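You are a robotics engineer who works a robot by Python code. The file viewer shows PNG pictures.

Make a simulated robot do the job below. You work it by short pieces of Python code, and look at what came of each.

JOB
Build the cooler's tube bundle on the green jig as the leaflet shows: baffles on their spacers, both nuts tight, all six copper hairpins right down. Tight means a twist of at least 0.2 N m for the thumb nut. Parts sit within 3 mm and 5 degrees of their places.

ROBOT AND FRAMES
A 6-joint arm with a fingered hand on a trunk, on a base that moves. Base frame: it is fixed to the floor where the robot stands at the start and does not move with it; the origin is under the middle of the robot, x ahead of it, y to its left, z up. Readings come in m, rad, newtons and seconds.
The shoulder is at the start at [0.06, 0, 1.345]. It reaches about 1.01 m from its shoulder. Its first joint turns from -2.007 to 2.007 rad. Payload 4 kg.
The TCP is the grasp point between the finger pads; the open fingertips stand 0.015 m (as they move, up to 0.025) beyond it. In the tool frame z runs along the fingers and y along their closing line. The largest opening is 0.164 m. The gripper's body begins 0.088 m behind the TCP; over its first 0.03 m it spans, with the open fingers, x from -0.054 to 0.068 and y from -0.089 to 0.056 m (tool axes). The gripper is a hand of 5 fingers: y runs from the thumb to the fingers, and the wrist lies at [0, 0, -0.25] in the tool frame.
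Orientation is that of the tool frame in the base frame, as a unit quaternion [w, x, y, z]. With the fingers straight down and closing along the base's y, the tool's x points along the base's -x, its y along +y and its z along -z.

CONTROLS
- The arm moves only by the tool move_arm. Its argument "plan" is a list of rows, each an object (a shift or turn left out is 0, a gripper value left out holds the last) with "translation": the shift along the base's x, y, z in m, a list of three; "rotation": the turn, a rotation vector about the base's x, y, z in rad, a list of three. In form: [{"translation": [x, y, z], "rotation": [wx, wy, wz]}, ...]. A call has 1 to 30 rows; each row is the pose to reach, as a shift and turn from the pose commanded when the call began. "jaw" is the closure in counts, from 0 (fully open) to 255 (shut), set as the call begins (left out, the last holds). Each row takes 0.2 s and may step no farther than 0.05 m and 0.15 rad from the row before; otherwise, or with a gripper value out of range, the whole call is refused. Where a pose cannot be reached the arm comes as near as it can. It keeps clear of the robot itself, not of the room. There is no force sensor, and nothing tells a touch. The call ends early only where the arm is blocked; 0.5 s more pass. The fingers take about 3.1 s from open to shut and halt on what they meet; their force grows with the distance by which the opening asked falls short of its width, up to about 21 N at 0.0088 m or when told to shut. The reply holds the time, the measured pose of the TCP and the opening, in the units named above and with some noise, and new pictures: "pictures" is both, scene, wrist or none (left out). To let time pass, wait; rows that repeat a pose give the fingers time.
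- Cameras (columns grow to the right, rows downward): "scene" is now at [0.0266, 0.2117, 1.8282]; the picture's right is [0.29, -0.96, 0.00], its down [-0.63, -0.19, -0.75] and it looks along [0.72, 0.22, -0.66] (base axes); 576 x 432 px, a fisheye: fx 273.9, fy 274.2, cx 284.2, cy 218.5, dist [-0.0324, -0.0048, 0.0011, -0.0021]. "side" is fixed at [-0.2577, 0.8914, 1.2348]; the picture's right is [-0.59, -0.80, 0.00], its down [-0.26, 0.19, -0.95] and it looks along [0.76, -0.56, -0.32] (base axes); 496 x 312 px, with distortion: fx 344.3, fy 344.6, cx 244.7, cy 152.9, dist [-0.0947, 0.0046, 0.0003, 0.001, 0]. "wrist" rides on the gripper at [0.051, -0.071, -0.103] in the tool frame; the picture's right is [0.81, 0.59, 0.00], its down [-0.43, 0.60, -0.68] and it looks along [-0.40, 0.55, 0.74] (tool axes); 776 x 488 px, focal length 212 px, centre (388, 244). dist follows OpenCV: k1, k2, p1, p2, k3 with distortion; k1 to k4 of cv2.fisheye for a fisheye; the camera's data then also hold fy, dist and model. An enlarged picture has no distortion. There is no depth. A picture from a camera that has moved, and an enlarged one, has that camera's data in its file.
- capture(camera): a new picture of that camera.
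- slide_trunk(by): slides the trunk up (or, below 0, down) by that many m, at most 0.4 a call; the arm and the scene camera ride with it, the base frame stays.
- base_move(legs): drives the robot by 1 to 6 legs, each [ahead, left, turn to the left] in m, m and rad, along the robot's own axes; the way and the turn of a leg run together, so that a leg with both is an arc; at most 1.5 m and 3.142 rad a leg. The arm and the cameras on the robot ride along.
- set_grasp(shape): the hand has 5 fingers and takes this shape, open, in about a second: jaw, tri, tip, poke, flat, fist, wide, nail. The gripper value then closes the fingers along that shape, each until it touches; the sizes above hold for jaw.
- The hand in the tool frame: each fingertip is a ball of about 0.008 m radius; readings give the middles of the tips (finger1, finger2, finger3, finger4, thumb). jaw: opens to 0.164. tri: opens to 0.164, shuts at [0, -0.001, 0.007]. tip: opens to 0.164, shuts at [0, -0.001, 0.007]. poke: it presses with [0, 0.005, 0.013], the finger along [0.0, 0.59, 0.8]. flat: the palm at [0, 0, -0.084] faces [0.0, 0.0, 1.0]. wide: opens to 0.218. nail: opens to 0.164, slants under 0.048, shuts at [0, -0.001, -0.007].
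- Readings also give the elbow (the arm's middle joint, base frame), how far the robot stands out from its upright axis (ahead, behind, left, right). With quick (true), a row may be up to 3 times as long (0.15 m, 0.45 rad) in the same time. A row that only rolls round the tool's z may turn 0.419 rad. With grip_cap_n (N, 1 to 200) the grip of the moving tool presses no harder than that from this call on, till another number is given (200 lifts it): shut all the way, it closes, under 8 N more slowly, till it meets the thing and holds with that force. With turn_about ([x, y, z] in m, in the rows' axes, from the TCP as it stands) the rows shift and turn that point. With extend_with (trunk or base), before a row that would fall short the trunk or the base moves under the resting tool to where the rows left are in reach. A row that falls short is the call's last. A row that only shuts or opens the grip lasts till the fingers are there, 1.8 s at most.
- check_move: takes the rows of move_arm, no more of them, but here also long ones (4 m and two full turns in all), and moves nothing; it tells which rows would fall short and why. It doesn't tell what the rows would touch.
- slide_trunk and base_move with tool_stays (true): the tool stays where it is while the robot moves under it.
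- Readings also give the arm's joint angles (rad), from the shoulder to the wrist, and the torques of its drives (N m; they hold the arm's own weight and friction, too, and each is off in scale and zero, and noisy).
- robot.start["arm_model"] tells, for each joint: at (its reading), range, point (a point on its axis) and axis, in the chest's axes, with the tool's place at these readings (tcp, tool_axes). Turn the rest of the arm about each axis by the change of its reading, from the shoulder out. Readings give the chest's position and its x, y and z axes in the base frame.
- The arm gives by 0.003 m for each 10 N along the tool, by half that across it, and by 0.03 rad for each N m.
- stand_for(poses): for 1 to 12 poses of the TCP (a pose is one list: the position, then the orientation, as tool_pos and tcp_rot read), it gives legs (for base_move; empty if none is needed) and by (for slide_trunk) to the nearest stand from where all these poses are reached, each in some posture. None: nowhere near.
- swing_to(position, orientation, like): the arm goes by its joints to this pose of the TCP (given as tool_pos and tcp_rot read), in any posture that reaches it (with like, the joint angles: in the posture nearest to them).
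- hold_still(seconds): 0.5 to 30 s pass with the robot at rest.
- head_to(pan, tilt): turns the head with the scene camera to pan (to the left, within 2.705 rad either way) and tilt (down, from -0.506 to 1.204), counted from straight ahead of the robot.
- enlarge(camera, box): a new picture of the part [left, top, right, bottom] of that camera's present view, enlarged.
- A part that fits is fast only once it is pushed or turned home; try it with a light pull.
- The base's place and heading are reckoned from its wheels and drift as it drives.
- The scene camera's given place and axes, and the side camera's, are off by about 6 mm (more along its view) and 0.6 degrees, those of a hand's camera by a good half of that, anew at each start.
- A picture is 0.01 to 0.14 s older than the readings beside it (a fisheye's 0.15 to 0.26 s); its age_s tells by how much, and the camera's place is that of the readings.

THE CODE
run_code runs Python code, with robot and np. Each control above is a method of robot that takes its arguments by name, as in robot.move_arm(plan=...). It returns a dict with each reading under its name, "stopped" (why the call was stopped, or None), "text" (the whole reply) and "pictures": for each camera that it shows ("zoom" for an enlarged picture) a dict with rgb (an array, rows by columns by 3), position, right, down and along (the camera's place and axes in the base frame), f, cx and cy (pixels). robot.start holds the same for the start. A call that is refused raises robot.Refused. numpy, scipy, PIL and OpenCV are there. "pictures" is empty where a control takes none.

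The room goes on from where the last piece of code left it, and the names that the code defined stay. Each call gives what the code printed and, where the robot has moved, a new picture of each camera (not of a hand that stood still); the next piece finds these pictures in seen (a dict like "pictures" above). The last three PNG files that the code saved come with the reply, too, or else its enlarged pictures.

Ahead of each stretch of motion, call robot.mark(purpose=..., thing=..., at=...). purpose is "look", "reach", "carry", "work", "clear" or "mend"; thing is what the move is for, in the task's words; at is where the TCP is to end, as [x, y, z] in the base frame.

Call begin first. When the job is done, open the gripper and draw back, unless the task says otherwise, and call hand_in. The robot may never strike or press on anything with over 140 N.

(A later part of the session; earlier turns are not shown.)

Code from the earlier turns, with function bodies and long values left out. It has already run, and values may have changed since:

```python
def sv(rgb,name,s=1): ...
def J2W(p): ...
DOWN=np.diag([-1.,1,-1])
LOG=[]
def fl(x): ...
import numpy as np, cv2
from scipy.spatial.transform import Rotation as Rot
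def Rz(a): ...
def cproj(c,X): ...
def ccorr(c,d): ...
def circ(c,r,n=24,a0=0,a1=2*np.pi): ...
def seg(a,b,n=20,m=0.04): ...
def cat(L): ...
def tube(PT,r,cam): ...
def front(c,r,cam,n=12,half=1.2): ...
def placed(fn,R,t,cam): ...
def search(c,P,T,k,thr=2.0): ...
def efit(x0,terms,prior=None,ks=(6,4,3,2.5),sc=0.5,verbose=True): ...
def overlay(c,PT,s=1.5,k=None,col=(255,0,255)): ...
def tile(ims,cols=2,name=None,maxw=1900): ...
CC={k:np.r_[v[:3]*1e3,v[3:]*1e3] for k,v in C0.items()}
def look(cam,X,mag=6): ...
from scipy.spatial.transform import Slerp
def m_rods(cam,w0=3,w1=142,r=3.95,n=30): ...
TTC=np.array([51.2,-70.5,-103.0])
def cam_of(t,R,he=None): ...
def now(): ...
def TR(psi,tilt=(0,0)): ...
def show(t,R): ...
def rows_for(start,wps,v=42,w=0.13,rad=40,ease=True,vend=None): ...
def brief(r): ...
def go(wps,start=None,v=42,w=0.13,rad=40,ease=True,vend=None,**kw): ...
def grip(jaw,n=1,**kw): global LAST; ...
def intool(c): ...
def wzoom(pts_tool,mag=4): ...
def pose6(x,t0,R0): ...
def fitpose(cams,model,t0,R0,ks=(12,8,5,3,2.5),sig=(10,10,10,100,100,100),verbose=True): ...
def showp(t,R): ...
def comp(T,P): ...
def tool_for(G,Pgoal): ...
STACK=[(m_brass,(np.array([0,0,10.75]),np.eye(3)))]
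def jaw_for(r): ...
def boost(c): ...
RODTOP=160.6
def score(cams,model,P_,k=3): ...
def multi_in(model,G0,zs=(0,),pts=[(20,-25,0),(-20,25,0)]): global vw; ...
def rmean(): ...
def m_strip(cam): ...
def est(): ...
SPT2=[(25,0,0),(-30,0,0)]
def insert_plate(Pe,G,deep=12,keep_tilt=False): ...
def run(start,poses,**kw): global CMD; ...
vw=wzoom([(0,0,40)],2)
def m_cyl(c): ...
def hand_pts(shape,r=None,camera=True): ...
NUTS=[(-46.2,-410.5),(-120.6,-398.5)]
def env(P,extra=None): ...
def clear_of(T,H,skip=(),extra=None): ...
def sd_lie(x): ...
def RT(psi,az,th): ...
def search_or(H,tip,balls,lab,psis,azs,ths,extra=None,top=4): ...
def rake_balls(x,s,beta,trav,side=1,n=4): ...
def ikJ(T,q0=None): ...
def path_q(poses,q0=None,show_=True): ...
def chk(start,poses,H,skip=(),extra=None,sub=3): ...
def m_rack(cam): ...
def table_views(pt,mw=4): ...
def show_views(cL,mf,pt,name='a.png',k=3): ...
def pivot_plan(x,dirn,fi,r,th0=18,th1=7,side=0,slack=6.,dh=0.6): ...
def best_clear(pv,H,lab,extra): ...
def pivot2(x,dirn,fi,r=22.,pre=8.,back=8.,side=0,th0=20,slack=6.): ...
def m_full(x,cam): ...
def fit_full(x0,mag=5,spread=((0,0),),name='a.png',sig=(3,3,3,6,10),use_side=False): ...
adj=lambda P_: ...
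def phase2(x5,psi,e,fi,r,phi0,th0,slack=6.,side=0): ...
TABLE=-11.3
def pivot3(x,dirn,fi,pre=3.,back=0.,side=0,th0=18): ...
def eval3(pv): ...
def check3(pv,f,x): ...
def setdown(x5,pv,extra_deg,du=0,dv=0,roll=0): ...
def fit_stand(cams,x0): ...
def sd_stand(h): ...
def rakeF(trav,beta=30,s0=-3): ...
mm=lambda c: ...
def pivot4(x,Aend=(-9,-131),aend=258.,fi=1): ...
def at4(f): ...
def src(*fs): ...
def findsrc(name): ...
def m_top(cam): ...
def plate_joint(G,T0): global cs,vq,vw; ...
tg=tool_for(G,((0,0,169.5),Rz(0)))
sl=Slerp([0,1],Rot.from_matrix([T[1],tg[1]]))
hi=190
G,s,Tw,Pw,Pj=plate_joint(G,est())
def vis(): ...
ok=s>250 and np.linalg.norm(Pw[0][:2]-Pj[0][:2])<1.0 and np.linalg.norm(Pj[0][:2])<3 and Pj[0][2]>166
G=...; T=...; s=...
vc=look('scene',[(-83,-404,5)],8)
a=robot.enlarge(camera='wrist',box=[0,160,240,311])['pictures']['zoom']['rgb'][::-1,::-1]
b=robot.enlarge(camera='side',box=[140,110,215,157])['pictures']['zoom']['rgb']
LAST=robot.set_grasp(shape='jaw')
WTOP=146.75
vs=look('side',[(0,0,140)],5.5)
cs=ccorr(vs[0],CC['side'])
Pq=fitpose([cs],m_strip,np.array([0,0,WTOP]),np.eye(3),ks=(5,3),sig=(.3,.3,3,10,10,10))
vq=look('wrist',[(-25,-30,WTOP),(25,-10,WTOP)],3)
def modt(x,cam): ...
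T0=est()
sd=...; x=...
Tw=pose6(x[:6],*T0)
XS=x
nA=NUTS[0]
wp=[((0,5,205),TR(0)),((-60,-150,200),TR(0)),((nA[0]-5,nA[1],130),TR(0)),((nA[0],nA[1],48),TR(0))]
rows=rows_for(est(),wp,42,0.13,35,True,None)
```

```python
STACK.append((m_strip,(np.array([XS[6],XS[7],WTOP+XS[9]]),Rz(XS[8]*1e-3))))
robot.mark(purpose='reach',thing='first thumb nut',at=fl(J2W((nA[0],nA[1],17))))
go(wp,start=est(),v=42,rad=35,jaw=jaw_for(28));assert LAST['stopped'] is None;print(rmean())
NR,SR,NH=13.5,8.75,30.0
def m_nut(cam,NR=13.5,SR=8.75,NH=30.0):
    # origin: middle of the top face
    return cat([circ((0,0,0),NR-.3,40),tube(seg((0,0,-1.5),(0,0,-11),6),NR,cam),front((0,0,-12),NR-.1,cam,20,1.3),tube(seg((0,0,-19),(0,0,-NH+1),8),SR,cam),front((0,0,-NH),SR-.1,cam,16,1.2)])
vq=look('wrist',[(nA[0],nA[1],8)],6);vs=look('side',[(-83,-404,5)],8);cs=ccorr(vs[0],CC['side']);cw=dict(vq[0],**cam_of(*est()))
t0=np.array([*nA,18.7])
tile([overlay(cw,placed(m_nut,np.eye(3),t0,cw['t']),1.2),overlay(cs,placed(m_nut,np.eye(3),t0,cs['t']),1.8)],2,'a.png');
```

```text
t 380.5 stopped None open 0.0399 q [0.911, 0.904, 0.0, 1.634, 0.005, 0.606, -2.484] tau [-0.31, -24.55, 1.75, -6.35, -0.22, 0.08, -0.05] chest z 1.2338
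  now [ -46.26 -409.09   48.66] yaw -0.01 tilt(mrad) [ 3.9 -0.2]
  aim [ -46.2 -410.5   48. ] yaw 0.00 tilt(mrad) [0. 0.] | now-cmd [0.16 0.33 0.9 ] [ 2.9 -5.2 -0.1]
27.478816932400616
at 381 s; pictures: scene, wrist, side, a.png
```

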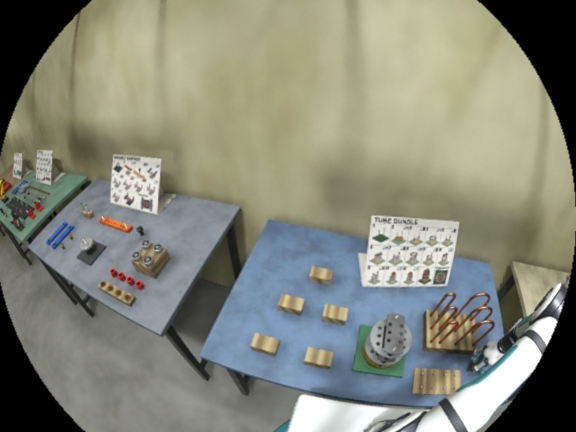

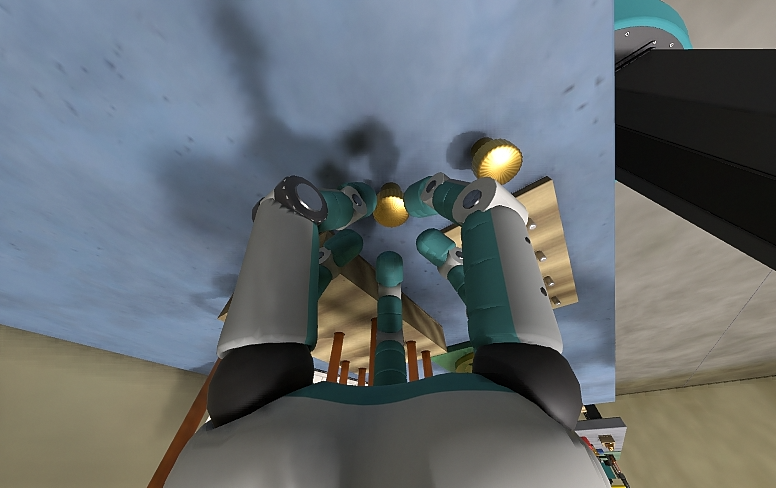

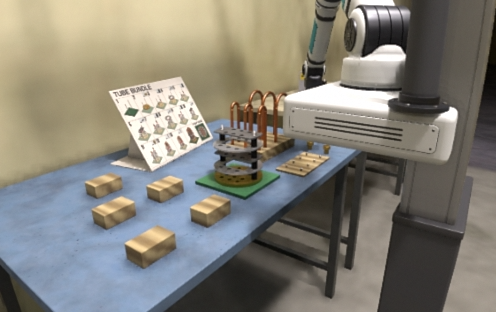

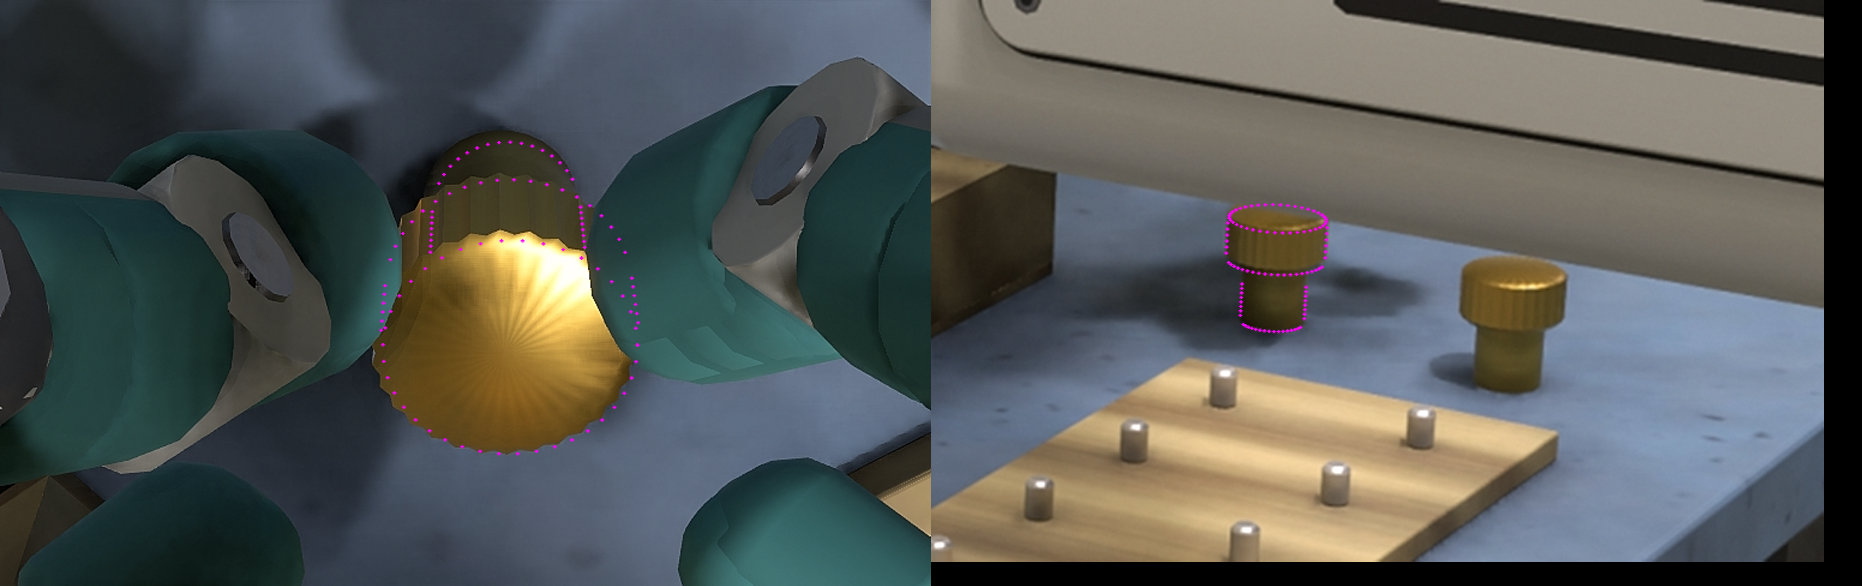

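```python
nB=NUTS[1];vq2=look('wrist',[(nB[0],nB[1],8)],6)
T0=est();cwa=boost(dict(vq[0],**cam_of(*T0)));cwb=boost(dict(vq2[0],**cam_of(*T0)))
def m_nut(cam,D=None):
    NR,SR,NH,HH=ND if D is None else D
    return cat([circ((0,0,0),NR,48),tube(seg((0,0,-1.5),(0,0,-HH+1),6),NR,cam),front((0,0,-HH),NR,cam,24,1.3),tube(seg((0,0,-HH-5),(0,0,-NH+1),8),SR,cam),front((0,0,-NH),SR,cam,16,1.2)])
def two(x,cam,sel=(0,1)): return cat([placed(lambda c:m_nut(c,x[4:8]),np.eye(3),np.array([x[2*i],x[2*i+1],TABLE+x[6]]),cam) for i in sel])
x0=np.r_[nA,nB,13.5,8.9,30,12,0,0,0]
def cT(c): return lambda x:dict(c,**cam_of(T0[0]+x[8:11],T0[1]))
x,sd=efit(x0,[(cT(cwa),lambda x,c:two(x,c,(0,))),(cT(cwb),lambda x,c:two(x,c,(1,))),((lambda x:cs),two)],prior=lambda x:(x-x0)/np.array([2,2,2,2,.7,.5,1,1,.7,.7,.7]),ks=(16,12,8,5,4));print(np.round(x,2),np.round(sd,2))
tile([overlay(dict(cT(cwa)(x),rgb=vq[0]['rgb']),two(x,cT(cwa)(x)['t'],(0,)),1.2),overlay(dict(cT(cwb)(x),rgb=vq2[0]['rgb']),two(x,cT(cwb)(x)['t'],(1,)),1.2),overlay(cs,two(x,cs['t']),3.5)[330:900,500:1420]],2,'a.png');
```

```text
fit: [(61, 86, 0.55), (45, 77, 0.88), (180, 198, 0.36)]
[ -45.87 -411.28 -120.38 -399.13   13.52    9.15   30.6    11.46    0.29    0.47   -0.03] [0.11 0.2  0.11 0.2  0.03 0.03 0.08 0.06 0.1  0.22 0.22]
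at 381 s; pictures: a.png
```

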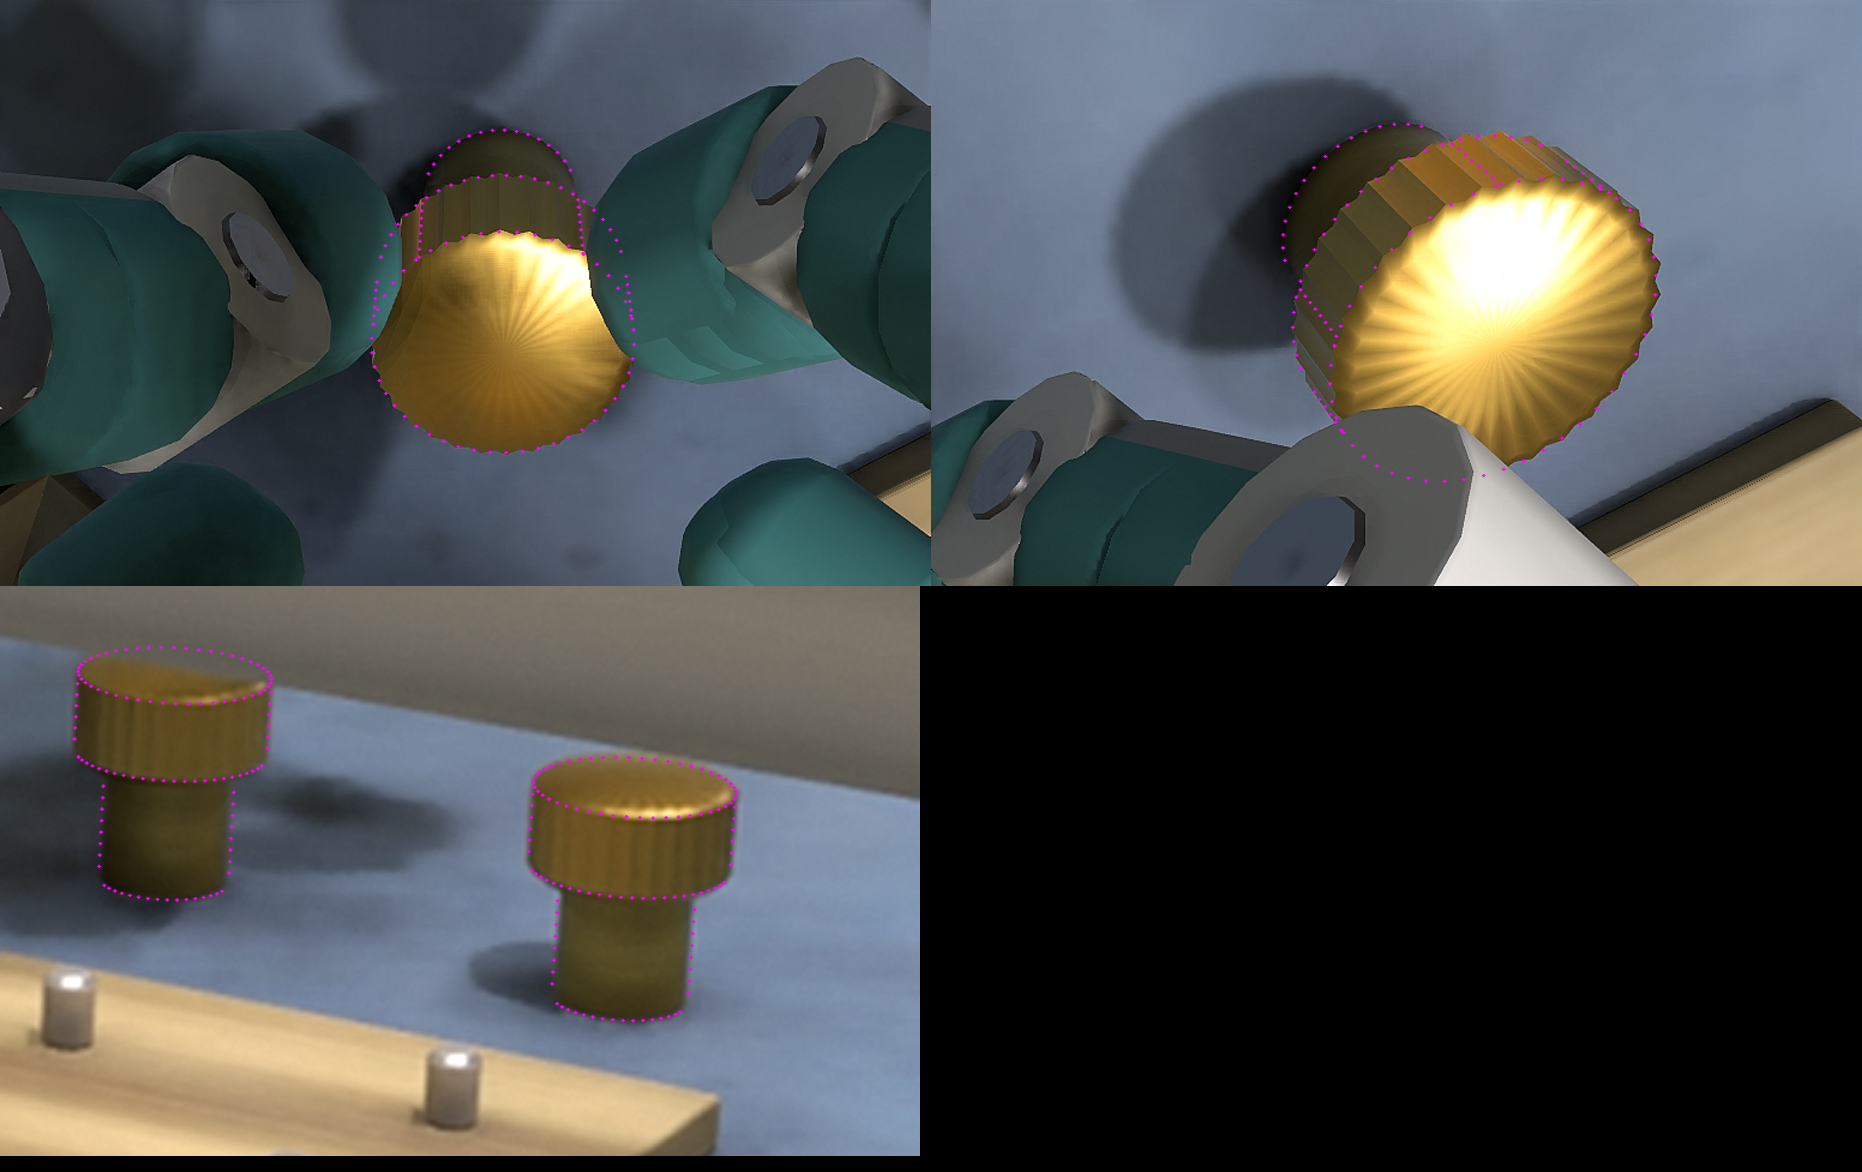

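```python
ND=(13.5,9.1,30.6,11.5);NUTS[0]=(x[0],x[1]);NUTS[1]=(x[2],x[3]);nA=NUTS[0];st=(T0[0]+x[8:11],T0[1])
go([((nA[0],nA[1],38),TR(0)),((nA[0],nA[1],18),TR(0))],start=st,v=12,rad=4)
def m_nut_w(cam,D=None):
    NR,SR,NH,HH=ND
    return cat([circ((0,0,0),NR,60),front((0,0,-HH),NR,cam,12,0.4),front((0,0,-NH),SR,cam,10,0.6)])
def nut_in(G0,mag=5):
    global vw
    vw=wzoom([G0[0]+(0,0,6)],mag);c=boost(intool(vw[0]));best=None
    for dz in (0,1.5,-1.5):
        g=fitpose([c],m_nut_w,G0[0]+(0,0,dz),G0[1],ks=(16,12,8,5),sig=(1,1,3,25,25,.1),verbose=False);P3,T3=placed(m_nut_w,g[1],g[0],c['t']);q,n,ok,w=search(c,P3,T3,5)
        s=(ok&(np.abs(((cproj(c,P3)-q)*n).sum(1))<2.5)).sum()
        if best is None or s>best[0]+2: best=(s,g)
    s,g=best;print('  nut in hand',s,np.round(g[0],2),np.round(Rot.from_matrix(g[1]@DOWN).as_rotvec()*1e3,1));return g,s
Gn,s=nut_in((np.array([0,0,-1.3]),DOWN.T));ia=overlay(intool(vw[0]),placed(m_nut_w,Gn[1],Gn[0],TTC),1)
assert np.hypot(*Gn[0][:2])<2
grip(jaw_for(19),grip_cap_n=6)
Gn,s=nut_in(Gn)
vs=look('side',[(nA[0],nA[1],5)],8)
tile([ia,overlay(intool(vw[0]),placed(m_nut_w,Gn[1],Gn[0],TTC),1),cv2.resize(vs[0]['rgb'],None,fx=1.55,fy=1.55)],2,'a.png');
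```

```text
t 382.4 stopped None open 0.0399 q [0.916, 0.976, 0.0, 1.604, 0.005, 0.565, -2.489] tau [-0.48, -24.78, 1.61, -6.12, -0.25, 0.13, -0.04] chest z 1.2338
  now [ -47.19 -410.96   16.27] yaw 0.01 tilt(mrad) [3.4 0.8]
  aim [ -45.87 -411.28   18.  ] yaw 0.00 tilt(mrad) [0. 0.] | now-cmd [ 0.73 -1.22 -0.89] [ 2.4 -4.2  0.2]
  nut in hand 74 [-1.13  1.03 -3.14] [0.6 5.9 0. ]
t 383.5 stopped None open 0.0266 q [0.915, 0.976, 0.0, 1.604, 0.005, 0.565, -2.489] tau [-0.3, -25.24, 1.58, -6.45, -0.2, 0.02, -0.08] chest z 1.2338
  tips [[17.9, -6.1, 4.4], [12.5, 16.7, 5.6], [-12.4, 15.5, 6.6], [-18.3, -5.7, 5.1], [0.7, -19.0, 5.9]] r [18.9 20.9 19.8 19.2 19. ]
  nut in hand 60 [-0.41 -0.19 -4.24] [3.1 6.7 0. ]
at 384 s; pictures: scene, wrist, side, a.png
```

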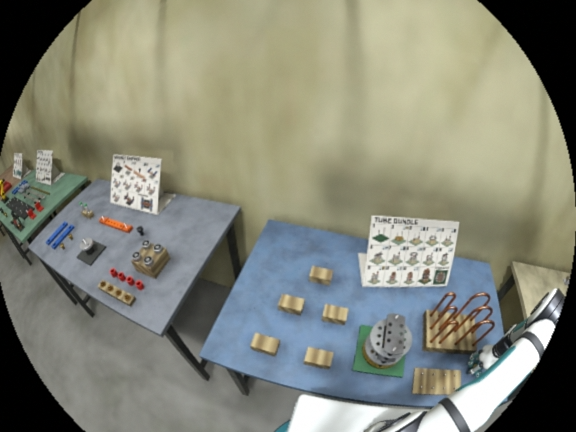

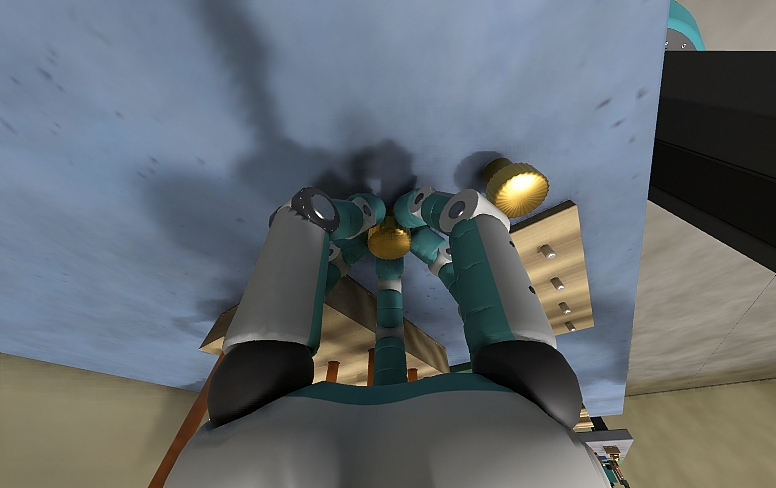

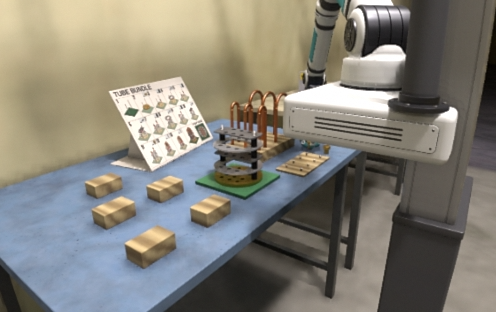

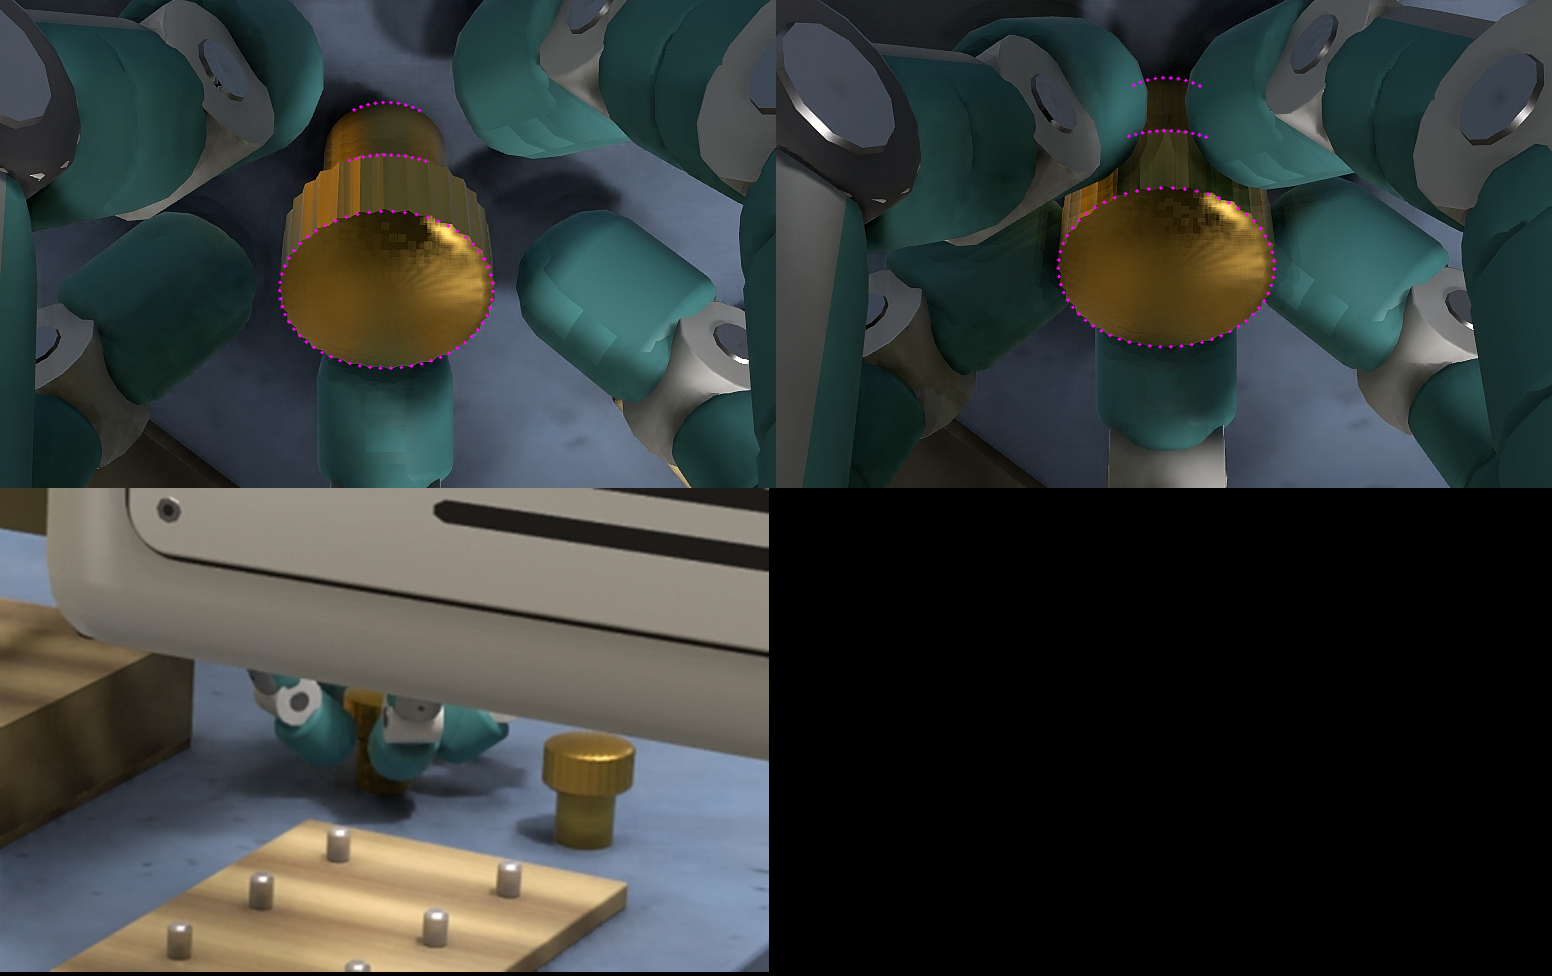

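```python
def m_top(cam):
    S=STACK[-1][1];R_=STACK[-2][1]
    ring=lambda c:cat([circ((0,0,0),74.85,24,-2.5,-.64)]+[circ((u,-45,0),6.8,20) for u in(-30,0,30)])
    strip=lambda c:cat([circ((0,0,0),74.85,14,-.42,.42),circ((0,0,0),74.85,14,np.pi-.42,np.pi+.42),seg((-67,32.5,0),(67,32.5,0),30),seg((-67,-32.5,0),(67,-32.5,0),30)]+[circ((u,v,0),6.8,20) for u in(-30,0,30) for v in(-20,20)])
    return cat([placed(strip,S[1],S[0],cam),placed(ring,R_[1],R_[0],cam)])
def tool_fix(T0,pts=((-20,-25,140),(25,-15,146)),mag=3,model=None):
    global vq
    model=model or m_top;vq=look('wrist',list(pts),mag)
    x,sd=efit(np.zeros(6),[((lambda x,c=c:dict(c,**cam_of(*pose6(x,*T0)))),lambda x,cam:model(cam)) for c in vq],prior=lambda x:x/np.array([1.5,1.5,1.5,4,4,4]),ks=(12,8,5,3))
    Tw=pose6(x,*T0);print('  tool',show(*Tw),'sd',np.round(sd,2),'minus est',np.round(x,2));return Tw
def m_nut_s(cam):
    NR,SR,NH,HH=ND
    return cat([tube(seg((0,0,-20),(0,0,-NH+1),10),SR,cam),front((0,0,-NH),SR,cam,20,1.2)])
def nut_joint(u,Gn,name='a.png'):
    Tw=tool_fix(est(),((-20+u*.3,-25,140),(u*.6,-10,146)));Gn,s=nut_in(Gn);P0=comp(Tw,Gn)
    cs=ccorr(look('side',[P0[0]-(0,0,28)],8)[0],CC['side']);cw=boost(dict(vw[0],**cam_of(*Tw)))
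    def mk(m): return lambda x,cam:placed(m,*pose6(np.r_[x,0],*P0)[::-1],cam)
    x,sd=efit(np.zeros(5),[((lambda x:cw),mk(m_nut_w)),((lambda x:cs),mk(m_nut_s))],prior=lambda x:x/np.array([1.5,1.5,1.5,25,25]),ks=(10,6,4))
    Pn=pose6(np.r_[x,0],*P0);bot=Pn[0]+Pn[1]@[0,0,-ND[2]];print('  nut',showp(*Pn),'bottom',np.round(bot,2),'| hand camera alone',np.round(P0[0]+P0[1]@[0,0,-ND[2]],2),np.round(sd,2))
    tile([overlay(dict(cw,rgb=vw[0]['rgb']),mk(m_nut_w)(x,cw['t']),1),overlay(cs,cat([mk(m_nut_s)(x,cs['t']),m_rods(cs['t'],148,160,n=8)]),1.55)]+[overlay(dict(c,**cam_of(*Tw)),m_top(cam_of(*Tw)['t']),1,k=3) for c in vq],2,name)
    return Tw,Pn,bot
def carry_nut(u,n):
    T=est();h=RODTOP+5+ND[2]+Gn[0][2]
    wp=[((T[0][0],T[0][1],55),TR(0)),((min(T[0][0],-55),-220,175),TR(0)),((u*.4-20,-70,h+10),TR(0)),((u,0,h+7),TR(0)),((u,0,h),TR(0))]
    rows=rows_for(T,wp,19,0.13,25,True,None);print(len(rows));assert chk(rows[2],rows[3:],hand_pts('jaw',20))>10
    robot.mark(purpose='carry',thing=n,at=fl(J2W((u,0,h-12))))
    run(T,rows);f=np.array(LAST['fingertips'])*1e3;print(np.round(f,1).tolist(),rmean());assert LAST['stopped'] is None
NUTS.pop(0)
carry_nut(60,'first thumb nut')
Tw,Pn,bot=nut_joint(60,Gn)
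```

```text
31
  clearance (np.float64(20.6), 'stack', 'f1.2')
Traceback (most recent call last):
  File "code161", line 29, in <module>
    carry_nut(60,'first thumb nut')
    ~~~~~~~~~^^^^^^^^^^^^^^^^^^^^^^
  File "code161", line 27, in carry_nut
    run(T,rows);f=np.array(LAST['fingertips'])*1e3;print(np.round(f,1).tolist(),rmean());assert LAST['stopped'] is None
    ~~~^^^^^^^^
  File "code85", line 8, in run
    r=_run(start,poses,**kw);CMD=new;T=now();print('  aim',show(*poses[-1]),'| now-cmd',np.round(T[0]-CMD[0],2),np.round(Rot.from_matrix(T[1]@CMD[1].T).as_rotvec()*1e3,1));return r
  File "code15", line 67, in run
    pl=plan_of(start,poses);assert len(pl)<=30,len(pl)
                                   ^^^^^^^^^^^
AssertionError: 31
at 384 s; pictures: none, as the robot has not moved
```

```python
def carry_nut(u,n):
    T=est();h=RODTOP+5+ND[2]+Gn[0][2]
    wp=[((T[0][0],T[0][1],55),TR(0)),((min(T[0][0],-55),-220,175),TR(0)),((u*.4-20,-70,h+10),TR(0)),((u,0,h+7),TR(0)),((u,0,h),TR(0))]
    for v in np.arange(18,24,.25):
        rows=rows_for(T,wp,v,0.13,25,True,None)
        if len(rows)<=30: break
    print(len(rows),v);assert chk(rows[2],rows[3:],hand_pts('jaw',20))>10
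    robot.mark(purpose='carry',thing=n,at=fl(J2W((u,0,h-12))))
    run(T,rows);f=np.array(LAST['fingertips'])*1e3;print(np.round(f,1).tolist(),rmean());assert LAST['stopped'] is None
carry_nut(60,'first thumb nut')
Tw,Pn,bot=nut_joint(60,Gn)
```

```text
30 19.25
  clearance (np.float64(20.6), 'stack', 'f1.2')
t 390.5 stopped None open 0.0276 q [0.077, 0.387, 0.0, 2.087, 0.005, 0.667, -1.649] tau [-0.1, -17.81, 1.72, -7.14, -0.17, -0.01, -0.1] chest z 1.2338
  now [ 58.2    1.67 189.72] yaw 0.01 tilt(mrad) [ 2.5 -1.5]
  aim [ 60.     0.   191.96] yaw 0.00 tilt(mrad) [0. 0.] | now-cmd [-0.03 -0.34 -1.38] [ 1.5 -6.5  0.2]
[[17.9, -6.1, 4.4], [11.9, 15.0, 4.9], [-11.7, 15.1, 4.5], [-19.0, -6.6, 4.9], [0.7, -19.0, 5.9]] 19.257365813358586
 fit: [(206, 208, 0.07), (146, 151, 0.07)]
  tool [ 57.88   2.48 190.88] yaw 0.05 tilt(mrad) [3.3 1.3] sd [0.04 0.04 0.05 0.5  0.73 0.37] minus est [-0.6   1.45 -0.47  3.34  1.32  0.91]
  nut in hand 66 [-0.4  -0.27 -4.21] [ -8.  -12.4   0. ]
 fit: [(37, 70, 0.86), (30, 38, 0.34)]
  nut [ 57.94   1.87 195.62] yaw(mrad) 0.9 tilt(mrad) [ 11.1 -19.2] bottom [ 58.53   2.21 165.03] | hand camera alone [ 58.62   2.54 164.49] [0.04 0.05 0.06 3.69 4.09]
at 391 s; pictures: scene, wrist, side, a.png
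```

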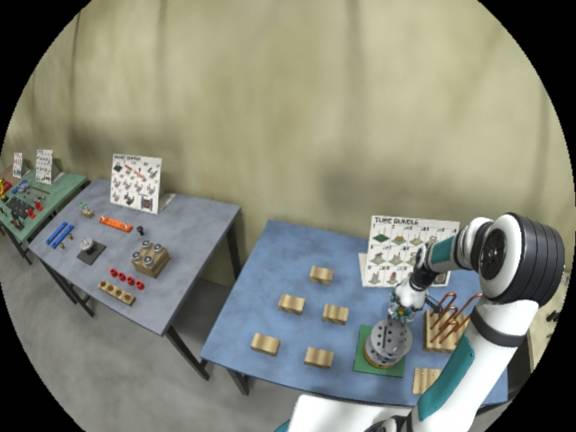

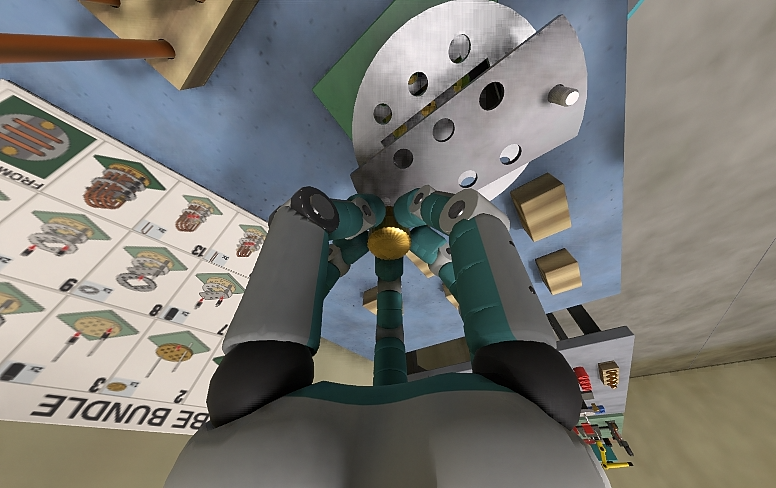

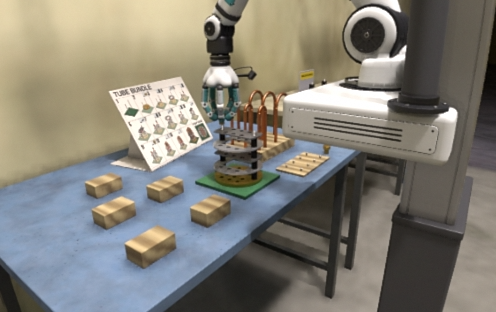

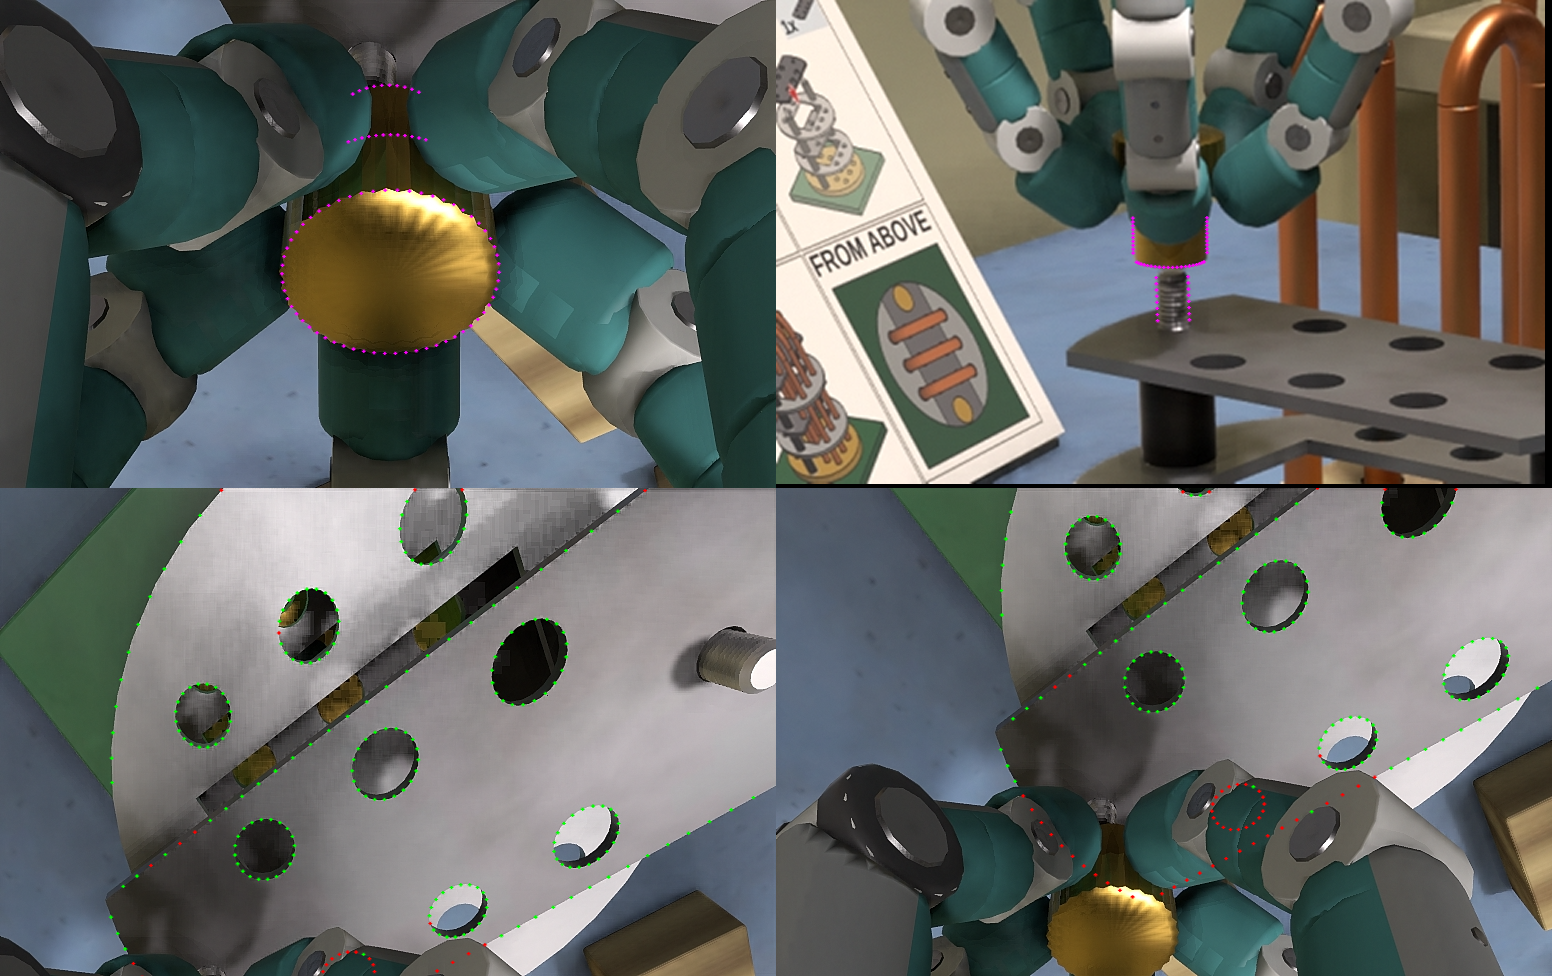

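```python
def nut_side(u,w0,mag=8,name=None):
    """height of the nut's lower face from the side camera"""
    global cs
    cs=ccorr(look('side',[(u,0,w0+6)],mag)[0],CC['side']);best=None
    for dz in (0,1.5,-1.5,3,-3):
        def m(x,cam): return placed(m_nut_s,np.eye(3),np.array([u+x[0]*.81,x[0]*.58,w0+ND[2]+x[1]]),cam)
        x,sd=efit([0,dz],[((lambda x:cs),m)],prior=lambda x:x/np.array([1,6]),ks=(6,4,3),verbose=False)
        P3,T3=m(x,cs['t']);q,n,ok,w=search(cs,P3,T3,3);g=ok&(np.abs(((cproj(cs,P3)-q)*n).sum(1))<1);s=(g*np.minimum(w,1)).sum()
        if best is None or s>best[0]+.5: best=(s,x)
    s,x=best;print('  nut bottom w %.2f sideways %.2f score %.1f'%(w0+x[1],x[0],s));IMS.append(overlay(cs,m(x,cs['t']),1.55)[60:420,200:570]);return w0+x[1]
def tips():
    f=np.array(LAST['fingertips'])*1e3;a=(np.degrees(np.arctan2(f[:,1],f[:,0]))-np.array([-18,54,126,198,-90])+180)%360-180
    print('  r',np.round(np.hypot(f[:,0],f[:,1]),1),'swirl',np.round(a,1),'z',np.round(f[:,2],1))
IMS=[]
T=est();dl=np.array([1.7,-2.3,0]);gap=bot[2]-RODTOP
run(T,[(T[0]+dl*a+(0,0,-z),T[1]) for a,z in ((.8,.8),(1,2.2),(1,gap+.5),(1,gap+2.5))]);tips()
Tw=tool_fix(est(),((0,-25,140),(36,-10,146)));Gn,s=nut_in(Gn);wb=nut_side(60,158.5)
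tile([overlay(intool(vw[0]),placed(m_nut_w,Gn[1],Gn[0],TTC),1),cv2.resize(cs['rgb'],None,fx=1.55,fy=1.55),IMS[-1]],2,'a.png');
```

```text
t 391.8 stopped None open 0.0274 q [0.082, 0.407, 0.0, 2.08, 0.007, 0.654, -1.658] tau [-0.11, -18.62, 1.74, -7.35, -0.38, -0.15, -0.07] chest z 1.2338
  now [ 60.08  -1.6  182.78] yaw -0.13 tilt(mrad) [3.3 0.6]
  aim [ 60.18  -1.26 184.42] yaw 0.00 tilt(mrad) [0. 0.] | now-cmd [ 0.14 -1.32 -1.4 ] [ 2.3 -4.4 -2.3]
  r [18.9 19.1 18.4 20.1 19. ] swirl [-0.8 -2.4 -0.1  1.2  2.1] z [4.4 4.9 5.2 4.9 5.9]
 fit: [(194, 197, 0.07), (133, 139, 0.07)]
  tool [ 59.64  -0.71 183.66] yaw 0.05 tilt(mrad) [4.1 2.2] sd [0.03 0.04 0.06 0.5  0.74 0.38] minus est [-0.54  0.56 -0.77  4.1   2.21  0.8 ]
  nut in hand 66 [-0.41 -0.42 -4.37] [-21.8  -5.3  -0.1]
  nut bottom w 157.89 sideways -0.88 score 26.0
at 392 s; pictures: scene, wrist, side, a.png
```

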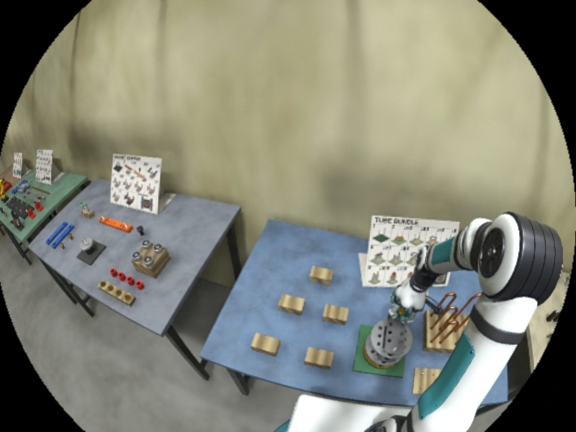

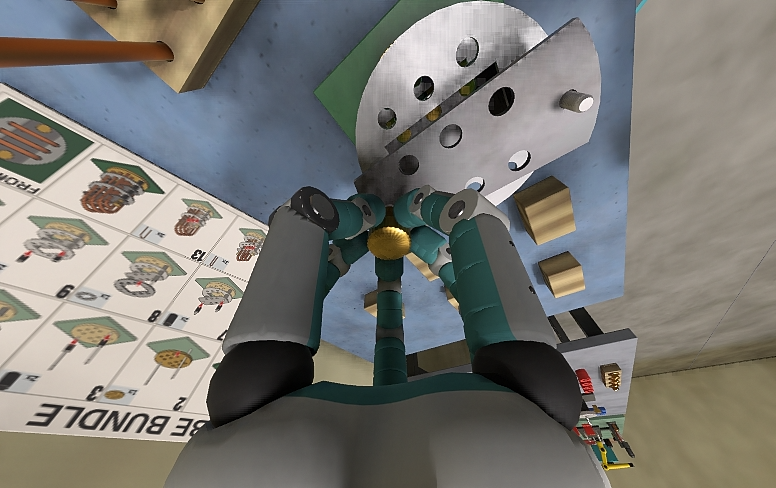

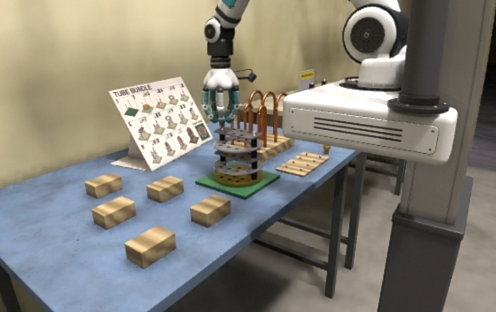

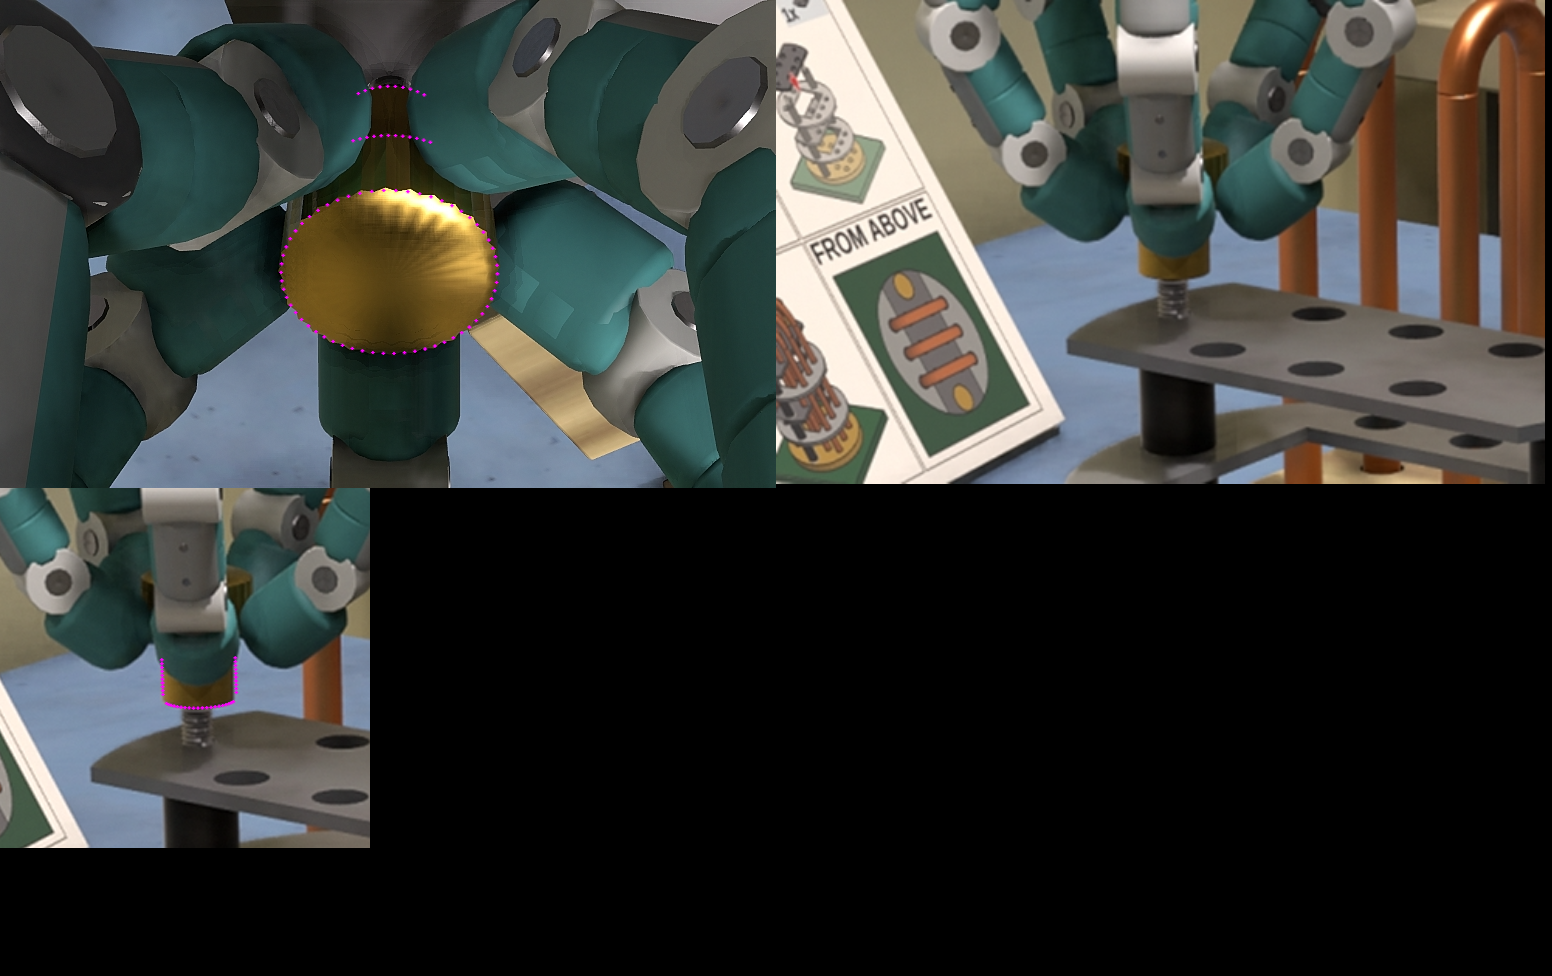

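```python
def state(u,w0,pts=None):
    global Tw,Gn,wb
    tips();Tw=tool_fix(est(),pts or ((u*.0,-25,140),(u*.6,-10,146)));Gn,s=nut_in(Gn);wb=nut_side(u,w0)
    tile([overlay(intool(vw[0]),placed(m_nut_w,Gn[1],Gn[0],TTC),1),IMS[-1]],2,'a.png')
T=est();dl=np.array([.4,.6,0])
run(T,[(T[0]+dl*a+(0,0,-z),T[1]) for a,z in ((.8,1.3),(1,2.8),(1,4))]);state(60,154.5)
```

```text
t 392.7 stopped None open 0.0274 q [0.08, 0.414, 0.0, 2.08, 0.007, 0.648, -1.655] tau [-0.83, -18.0, 1.65, -7.04, -0.29, -0.03, 0.01] chest z 1.2338
  now [ 60.08  -0.05 179.9 ] yaw 0.04 tilt(mrad) [ 3.1 -0.1]
  aim [ 60.59  -0.67 180.42] yaw 0.00 tilt(mrad) [0. 0.] | now-cmd [-0.26 -0.36 -0.27] [ 2.1 -5.1  0.7]
  r [18.3 19.1 19.7 20.1 19. ] swirl [-3.1 -2.4  0.5  1.2  2.1] z [5.6 4.9 6.  4.9 5.9]
 fit: [(198, 198, 0.09), (133, 136, 0.07)]
  tool [ 59.95  -0.11 180.95] yaw 0.04 tilt(mrad) [3.7 1.5] sd [0.03 0.04 0.06 0.49 0.74 0.37] minus est [-0.64  0.56  0.53  3.7   1.55  0.71]
  nut in hand 58 [-0.88 -0.15 -4.53] [1.2 7.2 0. ]
  nut bottom w 155.34 sideways 0.16 score 28.0
at 393 s; pictures: scene, wrist, side, a.png
```

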